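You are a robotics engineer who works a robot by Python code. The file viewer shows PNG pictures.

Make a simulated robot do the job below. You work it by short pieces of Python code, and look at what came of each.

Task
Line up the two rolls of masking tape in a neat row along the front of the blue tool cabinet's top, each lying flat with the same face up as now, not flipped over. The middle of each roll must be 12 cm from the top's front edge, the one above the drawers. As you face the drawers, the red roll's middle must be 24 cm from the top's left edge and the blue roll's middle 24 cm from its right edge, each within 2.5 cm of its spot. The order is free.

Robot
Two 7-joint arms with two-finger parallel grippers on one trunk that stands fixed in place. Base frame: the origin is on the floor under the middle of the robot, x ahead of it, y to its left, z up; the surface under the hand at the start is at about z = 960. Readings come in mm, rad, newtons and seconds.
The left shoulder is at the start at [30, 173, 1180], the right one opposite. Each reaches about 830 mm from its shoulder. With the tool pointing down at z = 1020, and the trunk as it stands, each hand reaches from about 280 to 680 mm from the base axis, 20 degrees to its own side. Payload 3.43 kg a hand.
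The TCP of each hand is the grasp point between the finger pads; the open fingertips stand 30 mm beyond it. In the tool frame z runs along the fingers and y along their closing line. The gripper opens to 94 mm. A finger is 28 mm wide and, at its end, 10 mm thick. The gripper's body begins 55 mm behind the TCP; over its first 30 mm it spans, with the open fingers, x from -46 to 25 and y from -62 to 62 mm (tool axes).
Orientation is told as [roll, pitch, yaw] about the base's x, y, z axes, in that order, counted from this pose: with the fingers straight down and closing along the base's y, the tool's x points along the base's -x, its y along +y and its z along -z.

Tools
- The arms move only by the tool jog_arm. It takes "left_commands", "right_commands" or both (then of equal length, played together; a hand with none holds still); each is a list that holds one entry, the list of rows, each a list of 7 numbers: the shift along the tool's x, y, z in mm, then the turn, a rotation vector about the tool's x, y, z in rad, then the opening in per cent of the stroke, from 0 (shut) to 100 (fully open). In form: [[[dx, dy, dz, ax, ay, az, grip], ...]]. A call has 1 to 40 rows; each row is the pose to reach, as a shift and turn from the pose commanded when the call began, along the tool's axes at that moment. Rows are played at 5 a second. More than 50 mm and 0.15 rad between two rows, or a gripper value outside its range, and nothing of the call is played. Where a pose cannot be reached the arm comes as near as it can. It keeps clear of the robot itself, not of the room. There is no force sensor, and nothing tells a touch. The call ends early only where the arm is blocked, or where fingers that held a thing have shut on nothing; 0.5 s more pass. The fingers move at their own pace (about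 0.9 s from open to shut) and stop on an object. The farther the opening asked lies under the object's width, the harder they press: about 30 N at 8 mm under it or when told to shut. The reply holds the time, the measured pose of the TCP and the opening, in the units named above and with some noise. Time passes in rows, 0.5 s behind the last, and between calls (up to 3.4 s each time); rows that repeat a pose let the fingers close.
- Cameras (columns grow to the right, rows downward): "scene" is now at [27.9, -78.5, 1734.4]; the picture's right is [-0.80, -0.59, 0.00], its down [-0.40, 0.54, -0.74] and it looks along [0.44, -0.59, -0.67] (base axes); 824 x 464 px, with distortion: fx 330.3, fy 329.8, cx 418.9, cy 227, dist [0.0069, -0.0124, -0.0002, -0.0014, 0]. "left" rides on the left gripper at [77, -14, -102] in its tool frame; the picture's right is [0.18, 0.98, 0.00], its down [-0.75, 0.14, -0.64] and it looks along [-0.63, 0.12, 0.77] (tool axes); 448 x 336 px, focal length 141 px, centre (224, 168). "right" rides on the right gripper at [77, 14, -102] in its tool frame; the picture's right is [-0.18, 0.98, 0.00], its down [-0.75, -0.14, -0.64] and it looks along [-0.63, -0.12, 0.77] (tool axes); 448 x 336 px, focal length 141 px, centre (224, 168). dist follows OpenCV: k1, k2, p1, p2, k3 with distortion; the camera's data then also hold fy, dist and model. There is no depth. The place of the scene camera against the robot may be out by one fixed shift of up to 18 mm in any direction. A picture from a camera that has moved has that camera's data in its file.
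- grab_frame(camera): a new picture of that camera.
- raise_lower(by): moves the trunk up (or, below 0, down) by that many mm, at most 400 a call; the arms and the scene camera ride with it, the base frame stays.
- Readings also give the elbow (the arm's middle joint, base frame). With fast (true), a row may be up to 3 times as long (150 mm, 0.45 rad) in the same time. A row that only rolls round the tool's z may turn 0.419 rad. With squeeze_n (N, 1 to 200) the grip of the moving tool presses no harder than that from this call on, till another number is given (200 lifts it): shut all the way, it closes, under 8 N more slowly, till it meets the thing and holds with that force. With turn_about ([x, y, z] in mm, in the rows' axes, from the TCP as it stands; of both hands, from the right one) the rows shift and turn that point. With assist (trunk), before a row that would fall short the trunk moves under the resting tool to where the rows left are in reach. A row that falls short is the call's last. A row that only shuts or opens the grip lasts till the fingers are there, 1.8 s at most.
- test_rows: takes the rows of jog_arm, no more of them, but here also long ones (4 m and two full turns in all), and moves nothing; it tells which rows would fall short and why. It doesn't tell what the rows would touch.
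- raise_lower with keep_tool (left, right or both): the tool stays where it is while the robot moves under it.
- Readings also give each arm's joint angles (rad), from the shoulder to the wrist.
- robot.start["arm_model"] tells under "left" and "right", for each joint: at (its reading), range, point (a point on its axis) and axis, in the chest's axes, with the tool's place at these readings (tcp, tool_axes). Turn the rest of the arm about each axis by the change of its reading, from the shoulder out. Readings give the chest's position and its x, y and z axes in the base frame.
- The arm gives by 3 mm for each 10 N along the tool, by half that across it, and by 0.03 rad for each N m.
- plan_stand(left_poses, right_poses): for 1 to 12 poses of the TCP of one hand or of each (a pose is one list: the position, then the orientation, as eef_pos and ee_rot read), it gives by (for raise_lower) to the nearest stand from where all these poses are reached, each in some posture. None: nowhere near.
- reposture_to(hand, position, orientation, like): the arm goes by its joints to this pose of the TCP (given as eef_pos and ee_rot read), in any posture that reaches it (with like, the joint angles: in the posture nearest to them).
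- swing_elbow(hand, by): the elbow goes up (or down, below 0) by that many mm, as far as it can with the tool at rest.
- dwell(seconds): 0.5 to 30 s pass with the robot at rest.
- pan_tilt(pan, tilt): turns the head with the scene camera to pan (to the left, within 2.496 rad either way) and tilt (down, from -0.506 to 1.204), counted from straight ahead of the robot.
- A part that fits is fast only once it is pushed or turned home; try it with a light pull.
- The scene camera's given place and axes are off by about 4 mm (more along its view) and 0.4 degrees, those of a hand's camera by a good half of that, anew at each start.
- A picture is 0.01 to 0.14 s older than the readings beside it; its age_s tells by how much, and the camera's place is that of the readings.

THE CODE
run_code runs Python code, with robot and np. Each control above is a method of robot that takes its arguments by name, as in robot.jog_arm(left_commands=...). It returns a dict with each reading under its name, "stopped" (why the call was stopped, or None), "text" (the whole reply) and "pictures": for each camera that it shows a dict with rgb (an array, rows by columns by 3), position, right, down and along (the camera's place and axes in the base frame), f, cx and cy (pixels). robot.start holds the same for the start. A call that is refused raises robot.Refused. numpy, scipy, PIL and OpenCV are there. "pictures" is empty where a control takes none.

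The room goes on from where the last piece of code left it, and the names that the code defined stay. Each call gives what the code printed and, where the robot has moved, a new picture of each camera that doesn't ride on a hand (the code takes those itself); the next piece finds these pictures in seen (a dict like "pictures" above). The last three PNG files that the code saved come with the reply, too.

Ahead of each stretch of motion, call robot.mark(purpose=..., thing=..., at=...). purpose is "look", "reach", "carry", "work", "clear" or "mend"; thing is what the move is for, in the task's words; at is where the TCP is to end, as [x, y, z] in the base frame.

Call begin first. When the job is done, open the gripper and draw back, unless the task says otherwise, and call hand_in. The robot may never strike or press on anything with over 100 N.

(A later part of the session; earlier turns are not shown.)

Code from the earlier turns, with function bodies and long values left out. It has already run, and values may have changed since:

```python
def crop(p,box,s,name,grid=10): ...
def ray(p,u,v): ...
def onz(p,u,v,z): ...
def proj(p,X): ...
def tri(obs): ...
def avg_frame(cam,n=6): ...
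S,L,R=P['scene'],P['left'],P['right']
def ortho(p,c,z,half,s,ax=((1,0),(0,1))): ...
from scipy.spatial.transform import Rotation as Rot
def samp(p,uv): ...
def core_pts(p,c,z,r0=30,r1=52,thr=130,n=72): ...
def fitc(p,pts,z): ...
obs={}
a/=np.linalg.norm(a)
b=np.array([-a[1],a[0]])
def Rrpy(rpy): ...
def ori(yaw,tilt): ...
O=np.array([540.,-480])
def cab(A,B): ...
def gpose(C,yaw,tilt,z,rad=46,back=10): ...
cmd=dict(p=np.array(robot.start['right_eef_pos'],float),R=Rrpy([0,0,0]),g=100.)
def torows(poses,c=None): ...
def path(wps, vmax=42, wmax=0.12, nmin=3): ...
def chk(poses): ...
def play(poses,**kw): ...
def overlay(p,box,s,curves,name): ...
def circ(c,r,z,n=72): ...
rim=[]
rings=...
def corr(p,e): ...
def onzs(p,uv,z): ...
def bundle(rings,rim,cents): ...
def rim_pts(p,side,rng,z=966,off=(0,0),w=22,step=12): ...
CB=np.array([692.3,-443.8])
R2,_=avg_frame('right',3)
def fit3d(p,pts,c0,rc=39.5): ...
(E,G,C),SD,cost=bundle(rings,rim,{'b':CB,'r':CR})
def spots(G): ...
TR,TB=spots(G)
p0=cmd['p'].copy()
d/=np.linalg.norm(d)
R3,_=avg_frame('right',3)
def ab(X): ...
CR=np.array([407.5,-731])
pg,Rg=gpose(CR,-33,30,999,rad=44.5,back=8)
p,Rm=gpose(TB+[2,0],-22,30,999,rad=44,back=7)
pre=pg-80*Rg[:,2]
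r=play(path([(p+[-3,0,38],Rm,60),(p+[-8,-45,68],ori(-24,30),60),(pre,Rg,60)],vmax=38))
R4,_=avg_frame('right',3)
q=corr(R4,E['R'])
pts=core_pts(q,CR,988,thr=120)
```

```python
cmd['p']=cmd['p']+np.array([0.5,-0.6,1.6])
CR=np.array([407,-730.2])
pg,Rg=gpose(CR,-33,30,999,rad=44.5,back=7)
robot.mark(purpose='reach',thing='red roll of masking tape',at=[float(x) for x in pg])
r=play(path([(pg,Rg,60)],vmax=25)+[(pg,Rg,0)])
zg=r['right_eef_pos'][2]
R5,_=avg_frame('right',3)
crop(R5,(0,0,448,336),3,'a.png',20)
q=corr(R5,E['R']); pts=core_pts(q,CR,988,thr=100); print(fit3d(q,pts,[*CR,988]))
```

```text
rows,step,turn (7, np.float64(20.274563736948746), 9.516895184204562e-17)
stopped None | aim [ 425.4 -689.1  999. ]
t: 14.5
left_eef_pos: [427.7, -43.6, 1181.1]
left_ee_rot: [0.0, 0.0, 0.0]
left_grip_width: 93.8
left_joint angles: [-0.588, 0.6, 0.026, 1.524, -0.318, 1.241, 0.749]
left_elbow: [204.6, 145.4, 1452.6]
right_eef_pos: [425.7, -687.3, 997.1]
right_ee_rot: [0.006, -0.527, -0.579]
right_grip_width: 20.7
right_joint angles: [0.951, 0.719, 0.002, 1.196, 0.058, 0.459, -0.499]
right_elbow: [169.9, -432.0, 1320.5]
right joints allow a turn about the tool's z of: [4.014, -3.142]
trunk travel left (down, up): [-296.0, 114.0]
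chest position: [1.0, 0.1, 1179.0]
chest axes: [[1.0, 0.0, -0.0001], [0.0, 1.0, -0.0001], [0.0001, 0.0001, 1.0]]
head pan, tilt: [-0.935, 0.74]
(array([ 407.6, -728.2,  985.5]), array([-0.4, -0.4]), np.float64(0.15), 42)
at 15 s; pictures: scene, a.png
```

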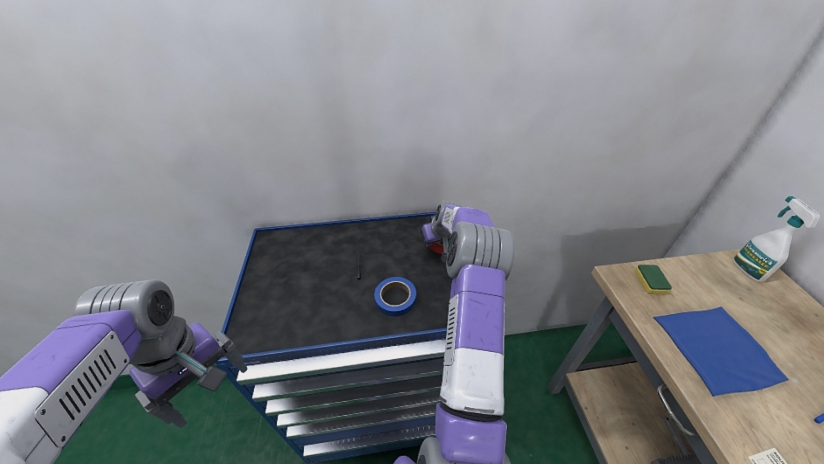

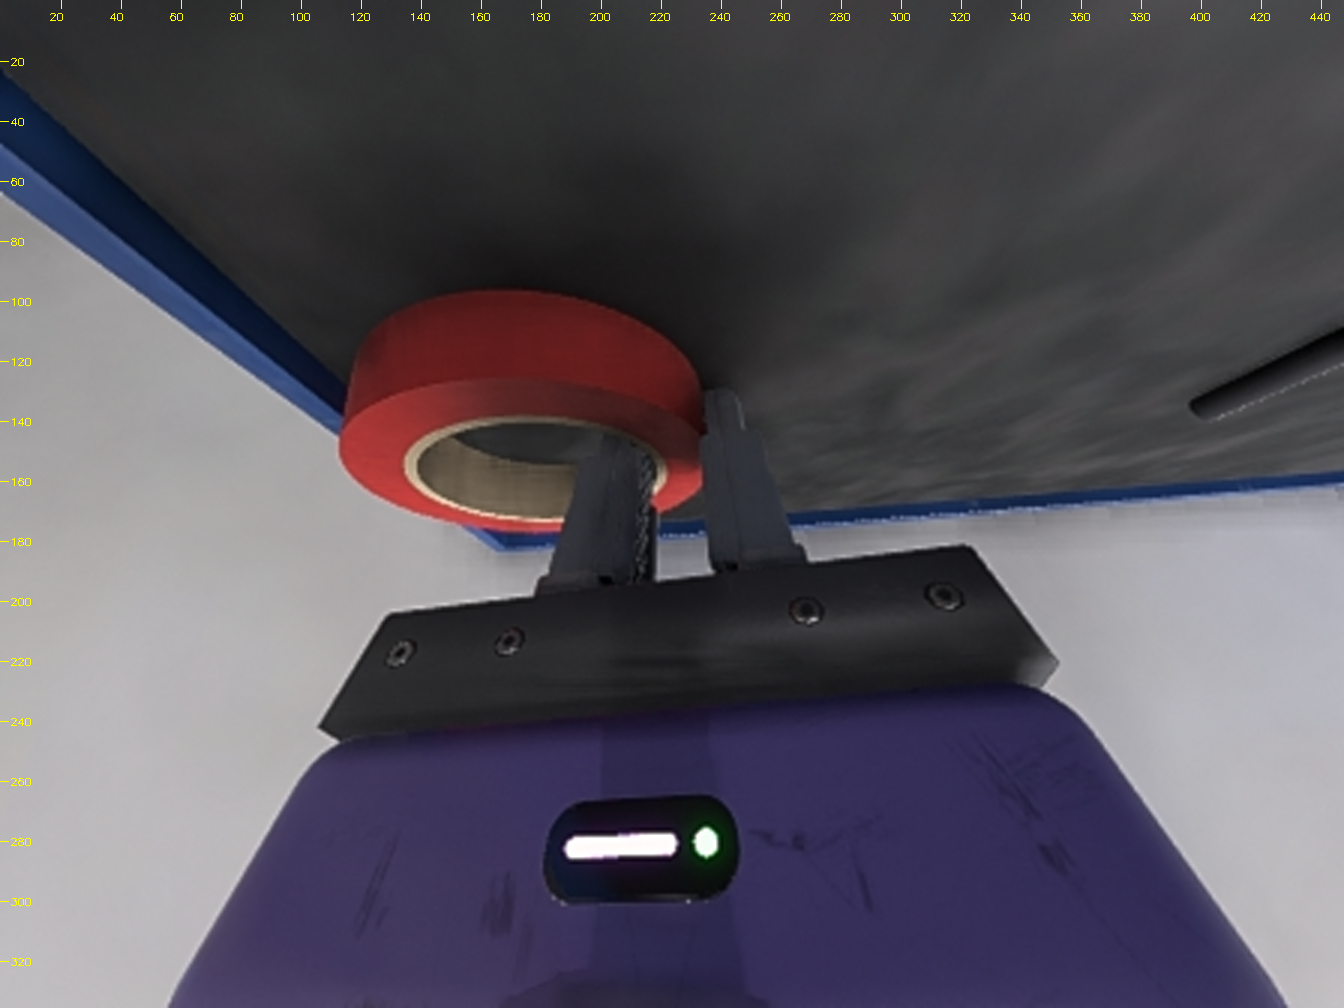

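```python
p,Rm=gpose(TR,-12,30,999,rad=44.2,back=7)
robot.mark(purpose='carry',thing='red roll of masking tape',at=[float(x) for x in p])
p0=cmd['p'].copy(); d=(p-p0); d[2]=0; d/=np.linalg.norm(d)
poses=path([(p0+[0,0,32]+4*d,cmd['R'],0),(p0+[0,0,65]+60*d,ori(-31,30),0),(p+[0,0,60]-55*d,ori(-14,30),0),(p+[0,0,22],Rm,0)],vmax=36)
t=robot.test_rows(right_commands=[torows(poses)])['text']; print(t)
assert 'every row' in t
r=play(poses)
R6,_=avg_frame('right',3)
crop(R6,(0,0,448,336),3,'a.png',20)
q=corr(R6,E['R']); pts=core_pts(q,TR,1009,thr=100); print(fit3d(q,pts,[*TR,1009]),TR)
```

```text
every row is in reach
rows,step,turn (16, np.float64(35.581970000442745), 0.03239997269731305)
stopped None | aim [ 534.4 -278.  1021. ]
t: 18.2
left_eef_pos: [427.9, -43.7, 1181.1]
left_ee_rot: [0.0, 0.0, 0.0]
left_grip_width: 93.8
left_joint angles: [-0.588, 0.6, 0.026, 1.524, -0.318, 1.241, 0.749]
left_elbow: [204.6, 145.4, 1452.6]
right_eef_pos: [535.5, -276.2, 1018.7]
right_ee_rot: [0.001, -0.526, -0.213]
right_grip_width: 20.7
right_joint angles: [-0.269, 0.623, -0.569, 1.923, -0.276, 0.08, 0.274]
right_elbow: [238.5, -222.8, 1423.9]
right joints allow a turn about the tool's z of: [4.189, -4.189]
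trunk travel left (down, up): [-296.0, 114.0]
chest position: [1.1, -0.0, 1179.0]
chest axes: [[1.0, 0.0, -0.0002], [0.0, 1.0, 0.0], [0.0002, 0.0, 1.0]]
head pan, tilt: [-0.935, 0.74]
(array([ 531.3, -321.4, 1009.8]), array([ 0.5, -0.1]), np.float64(0.21), 48) [ 532.0345 -322.6714]
at 18 s; pictures: scene, a.png
```

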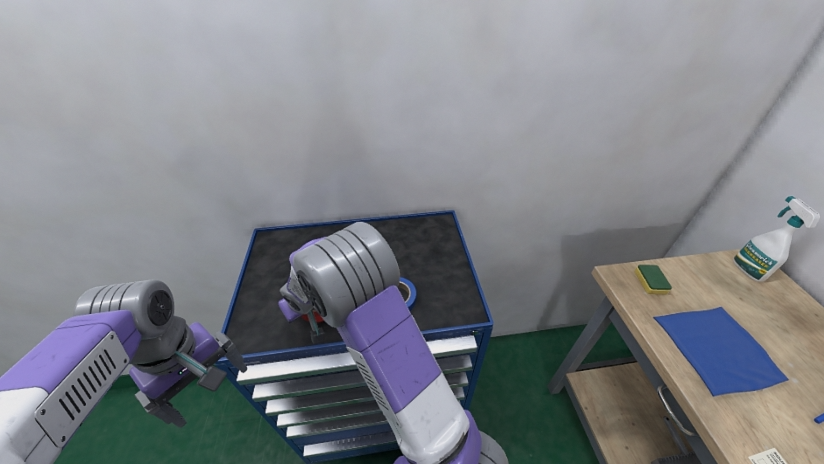

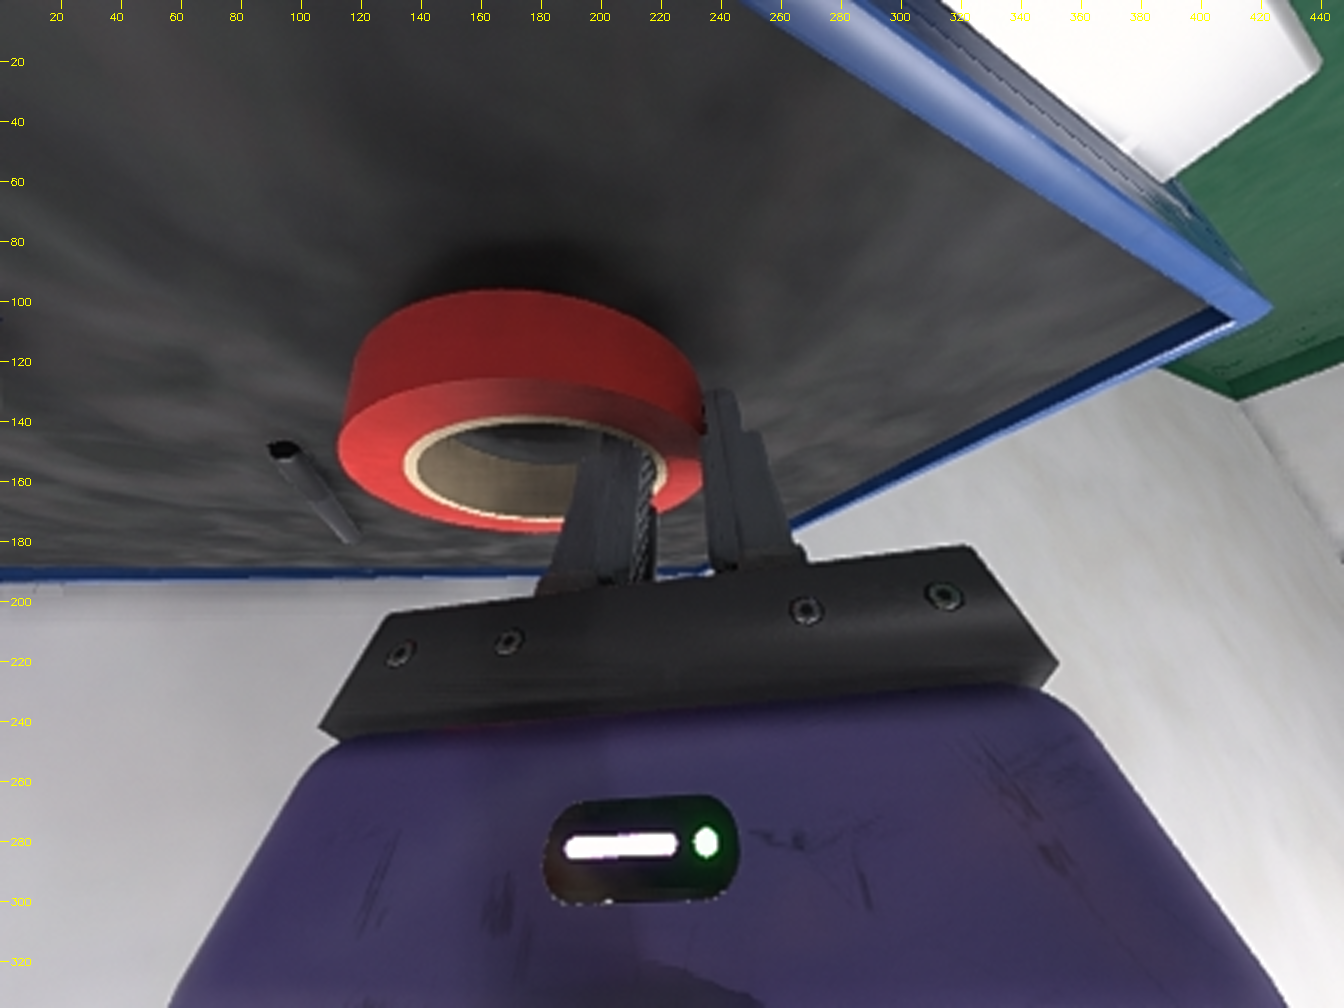

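```python
FLc=onz(q,423.5,101.5,972); off=ab(np.array([531.3,-321.4]))-ab(FLc); print('from corner',off)
assert np.abs(off-[240,120]).max()<8
p,Rm=gpose(TR+[0.5,-0.5],-12,30,998.6,rad=44.2,back=7)
robot.mark(purpose='carry',thing='red roll of masking tape',at=[float(x) for x in p])
r=play(path([(p,Rm,0)],vmax=22))
assert r['stopped'] is None
end=np.array([390.,-325,1200])
robot.mark(purpose='clear',thing='red roll of masking tape',at=[float(x) for x in end])
r=play([(p,Rm,60)])
assert r['stopped'] is None and r['right_grip_width']>50
poses=path([(p+[-14,3,45],Rm,60),(end,ori(-12,5),100)],vmax=38)
t=robot.test_rows(right_commands=[torows(poses)])['text']; print(t)
assert 'every row' in t
r=play(poses)
S7,_=avg_frame('scene',3);R7,_=avg_frame('right',3);L7,_=avg_frame('left',3)
crop(R7,(0,0,448,336),3,'a.png',20); crop(L7,(0,0,448,336),2,'b.png',20); crop(S7,(200,200,520,400),4,'c.png',20)
```

```text
from corner [234.1 120.5]
rows,step,turn (4, np.float64(8.658856474994083), 7.770559820820983e-17)
stopped None | aim [ 534.9 -278.5  998.6]
t: 19.4
left_eef_pos: [427.7, -43.8, 1181.2]
left_ee_rot: [0.0, 0.0, 0.0]
left_grip_width: 93.8
left_joint angles: [-0.588, 0.6, 0.026, 1.524, -0.318, 1.239, 0.749]
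left_elbow: [204.6, 145.4, 1452.6]
right_eef_pos: [535.7, -277.8, 998.0]
right_ee_rot: [0.007, -0.525, -0.215]
right_grip_width: 20.3
right_joint angles: [-0.237, 0.674, -0.557, 1.927, -0.271, 0.021, 0.276]
right_elbow: [251.4, -218.7, 1412.6]
right joints allow a turn about the tool's z of: [4.363, -4.363]
trunk travel left (down, up): [-296.0, 114.0]
chest position: [1.0, -0.0, 1179.0]
chest axes: [[1.0, 0.0, -0.0001], [0.0, 1.0, 0.0], [0.0001, 0.0, 1.0]]
head pan, tilt: [-0.935, 0.74]
rows,step,turn (1, np.float64(0.0), 4.554358601534295e-17)
stopped None | aim [ 534.9 -278.5  998.6]
t: 20.4
left_eef_pos: [427.7, -43.8, 1181.2]
left_ee_rot: [0.0, 0.0, 0.0]
left_grip_width: 93.8
left_joint angles: [-0.588, 0.6, 0.026, 1.524, -0.318, 1.239, 0.749]
left_elbow: [204.6, 145.4, 1452.6]
right_eef_pos: [535.7, -277.9, 998.1]
right_ee_rot: [0.007, -0.525, -0.215]
right_grip_width: 56.5
right_joint angles: [-0.237, 0.674, -0.557, 1.927, -0.271, 0.021, 0.276]
right_elbow: [251.4, -218.7, 1412.6]
right joints allow a turn about the tool's z of: [4.363, -4.363]
trunk travel left (down, up): [-296.0, 114.0]
chest position: [0.9, -0.0, 1179.0]
chest axes: [[1.0, 0.0, 0.0], [0.0, 1.0, 0.0], [0.0, 0.0, 1.0]]
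head pan, tilt: [-0.935, 0.74]
every row is in reach
rows,step,turn (9, np.float64(39.440783741294), 0.07635935714290694)
stopped None | aim [ 390. -325. 1200.]
t: 22.7
left_eef_pos: [427.5, -43.8, 1181.2]
left_ee_rot: [0.0, 0.0, 0.0]
left_grip_width: 93.8
left_joint angles: [-0.588, 0.6, 0.026, 1.524, -0.318, 1.241, 0.749]
left_elbow: [204.6, 145.4, 1452.6]
right_eef_pos: [390.4, -325.1, 1198.6]
right_ee_rot: [-0.001, -0.086, -0.21]
right_grip_width: 92.5
right_joint angles: [-0.419, 0.073, -0.63, 1.827, -0.333, 1.112, 0.115]
right_elbow: [87.0, -280.0, 1482.4]
right joints allow a turn about the tool's z of: [4.014, -3.142]
trunk travel left (down, up): [-296.0, 114.0]
chest position: [0.8, -0.0, 1178.9]
chest axes: [[1.0, 0.0, 0.0001], [0.0, 1.0, 0.0], [-0.0001, 0.0, 1.0]]
head pan, tilt: [-0.935, 0.74]
at 23 s; pictures: scene, a.png, b.png, c.png
```

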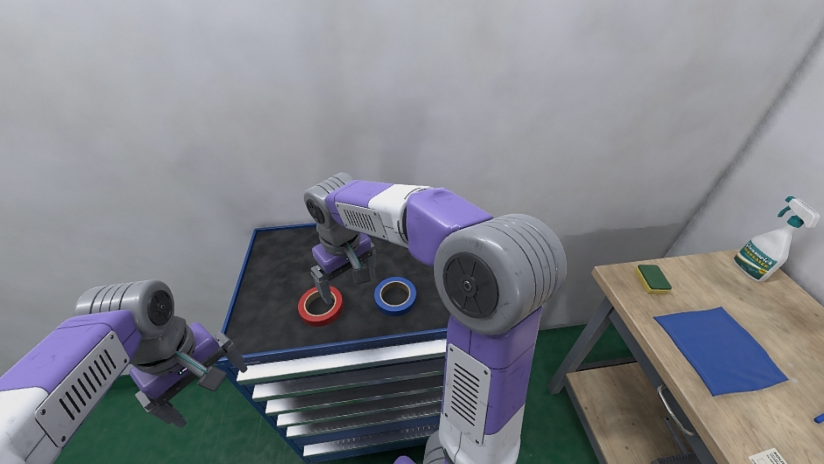

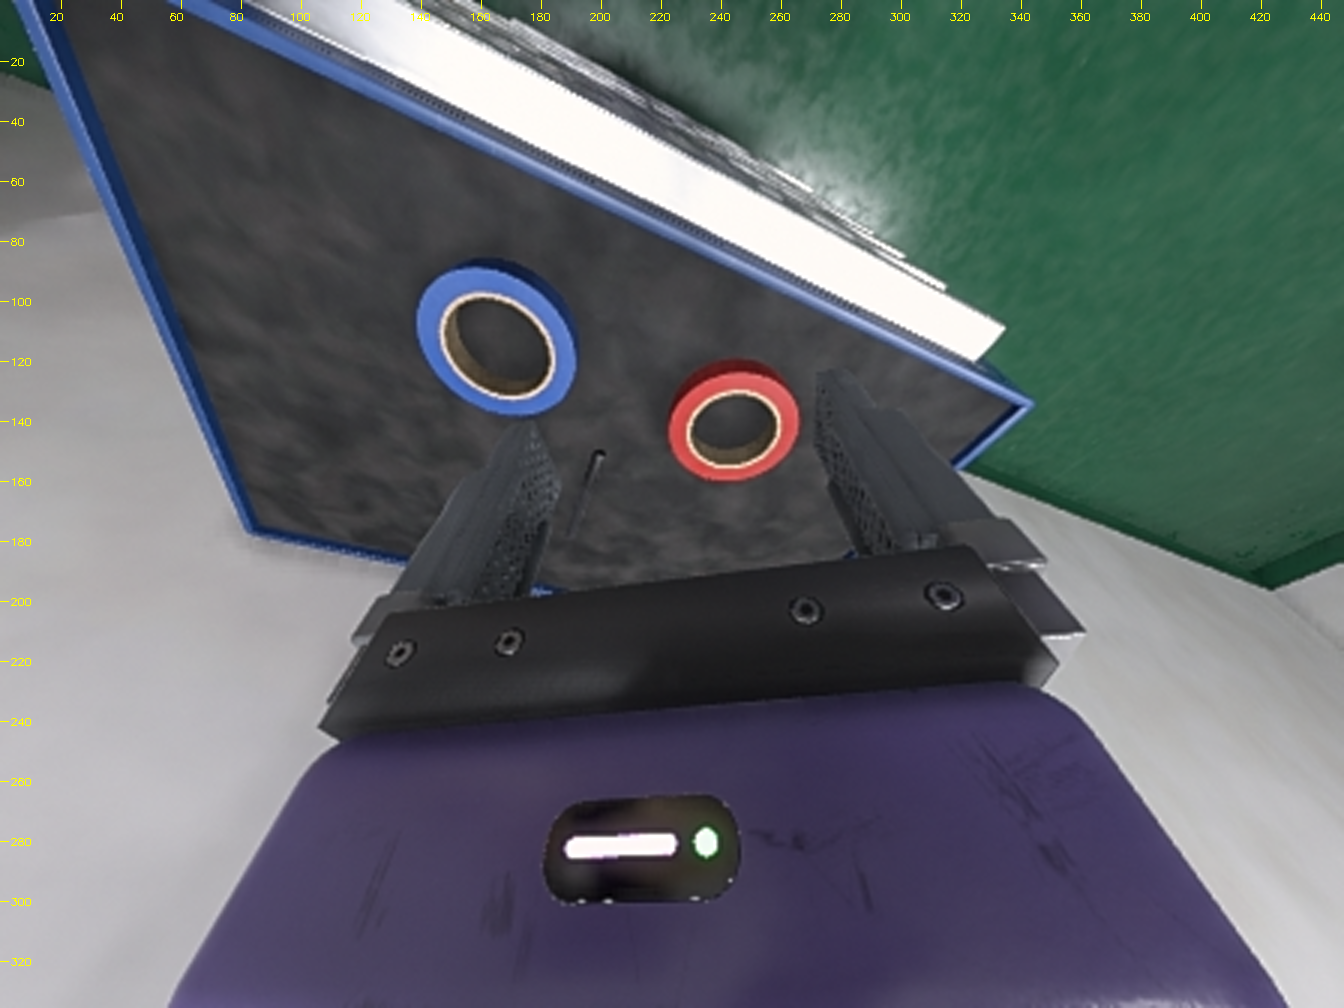

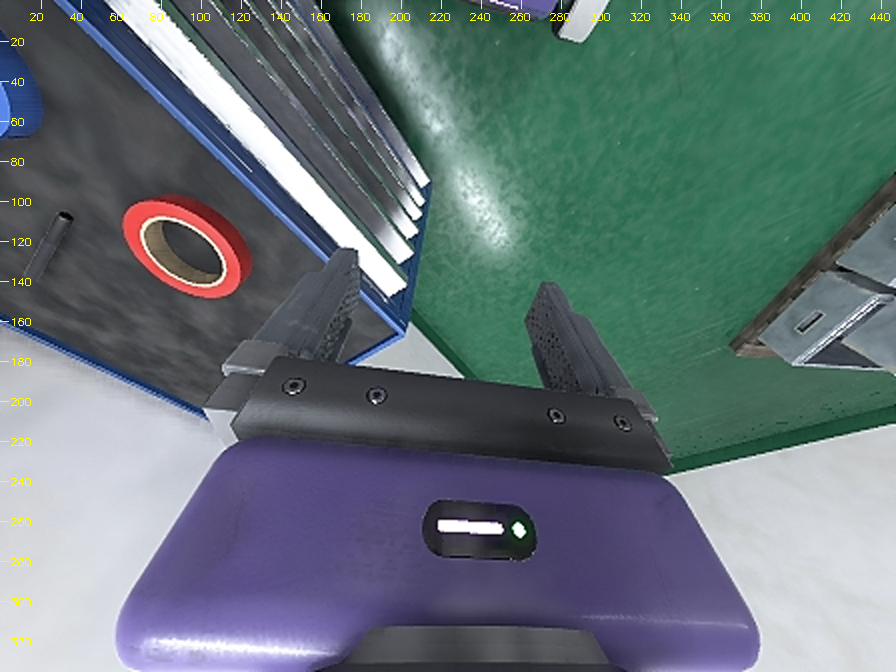

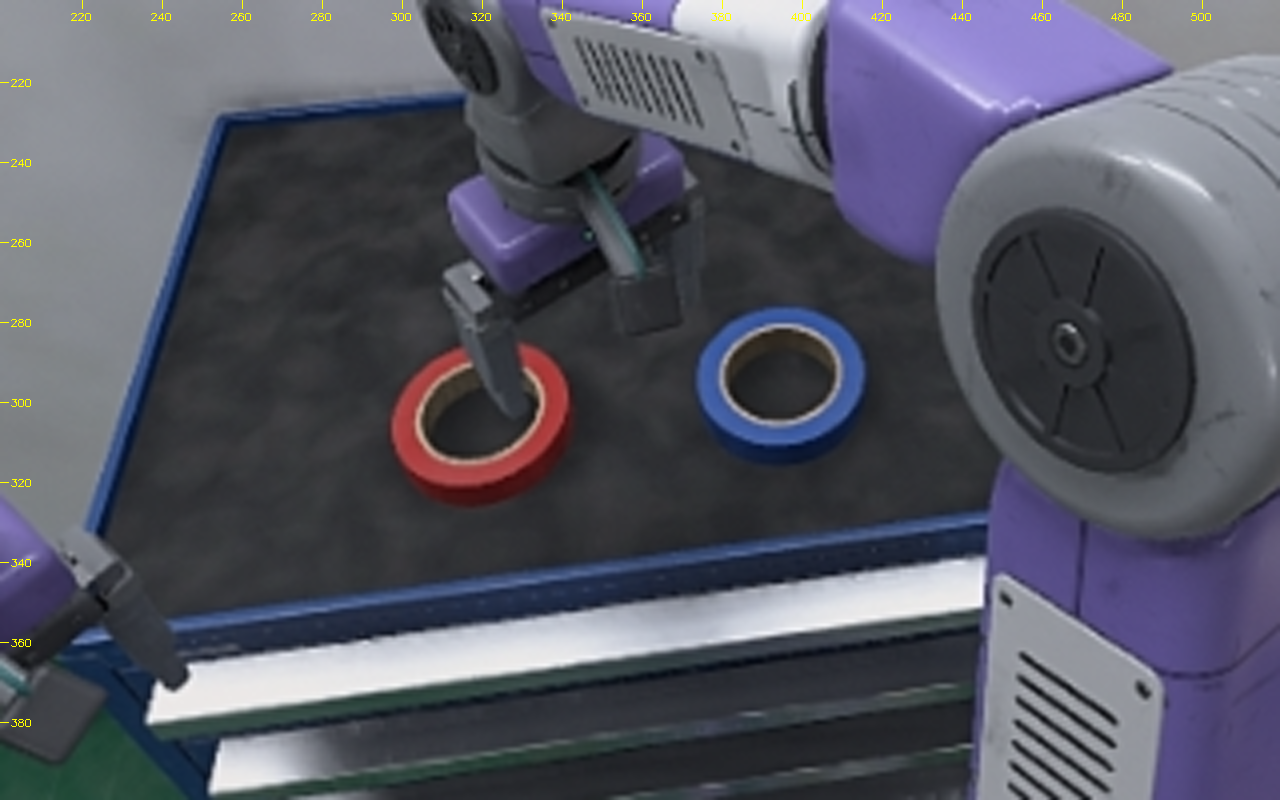

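```python
rg=list(rings)
for k,p in (('R',R7),('S',S7),('L',L7)):
    for n,c in (('rf',TR),('bf',TB)):
        if k=='L' and n=='bf': continue
        q=corr(p,E[k]); pts=core_pts(q,c,988,thr=115); print(k,n,fit3d(q,pts,[*c,988])); rg.append((k,p,n,pts))
rm=list(rim); q=corr(R7,E['R'])
for side,rng in (('F',(-330,260)),('R',(-140,200))):
    rm.append(('R',R7,side,rim_pts(q,side,rng,z=972,w=14)))
(E2,G2,C2),SD,cost=bundle(rg,rm,{'b':CB,'r':CR,'rf':TR,'bf':TB})
zt,rc,zr,yaw,eF,eB,eL,eR=G2
aa=Rot.from_rotvec([0,0,yaw]).apply([*a,0])[:2]; bb=np.array([-aa[1],aa[0]])
print('top',eR-eL,eB-eF)
print('red: left',(C2['rf']-O)@aa-eL,'front',(C2['rf']-O)@bb-eF)
print('blue: right',eR-(C2['bf']-O)@aa,'front',(C2['bf']-O)@bb-eF)
```

```text
R rf (array([ 532.4, -322.7,  988.9]), array([ 0.1, -0.2]), np.float64(0.06), 72)
R bf (array([ 393.6, -463.5,  987.7]), array([-0.5, -0.2]), np.float64(0.05), 72)
S rf (array([ 531.4, -323.6,  988.3]), array([-0.2, -0.3]), np.float64(0.08), 61)
S bf (array([ 392.5, -464. ,  987.8]), array([-0.5, -0.5]), np.float64(0.07), 72)
L rf (array([ 532.5, -324.7,  986.8]), array([-0.3, -0. ]), np.float64(0.06), 72)
top 680.181944225575 464.10030940630213
red: left 241.08780283113168 front 120.00271995182376
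blue: right 241.61688525263344 front 120.78877677465447
at 23 s; pictures: none, as the robot has not moved
```

Request:
hand_in()

```text
Handed in.
```

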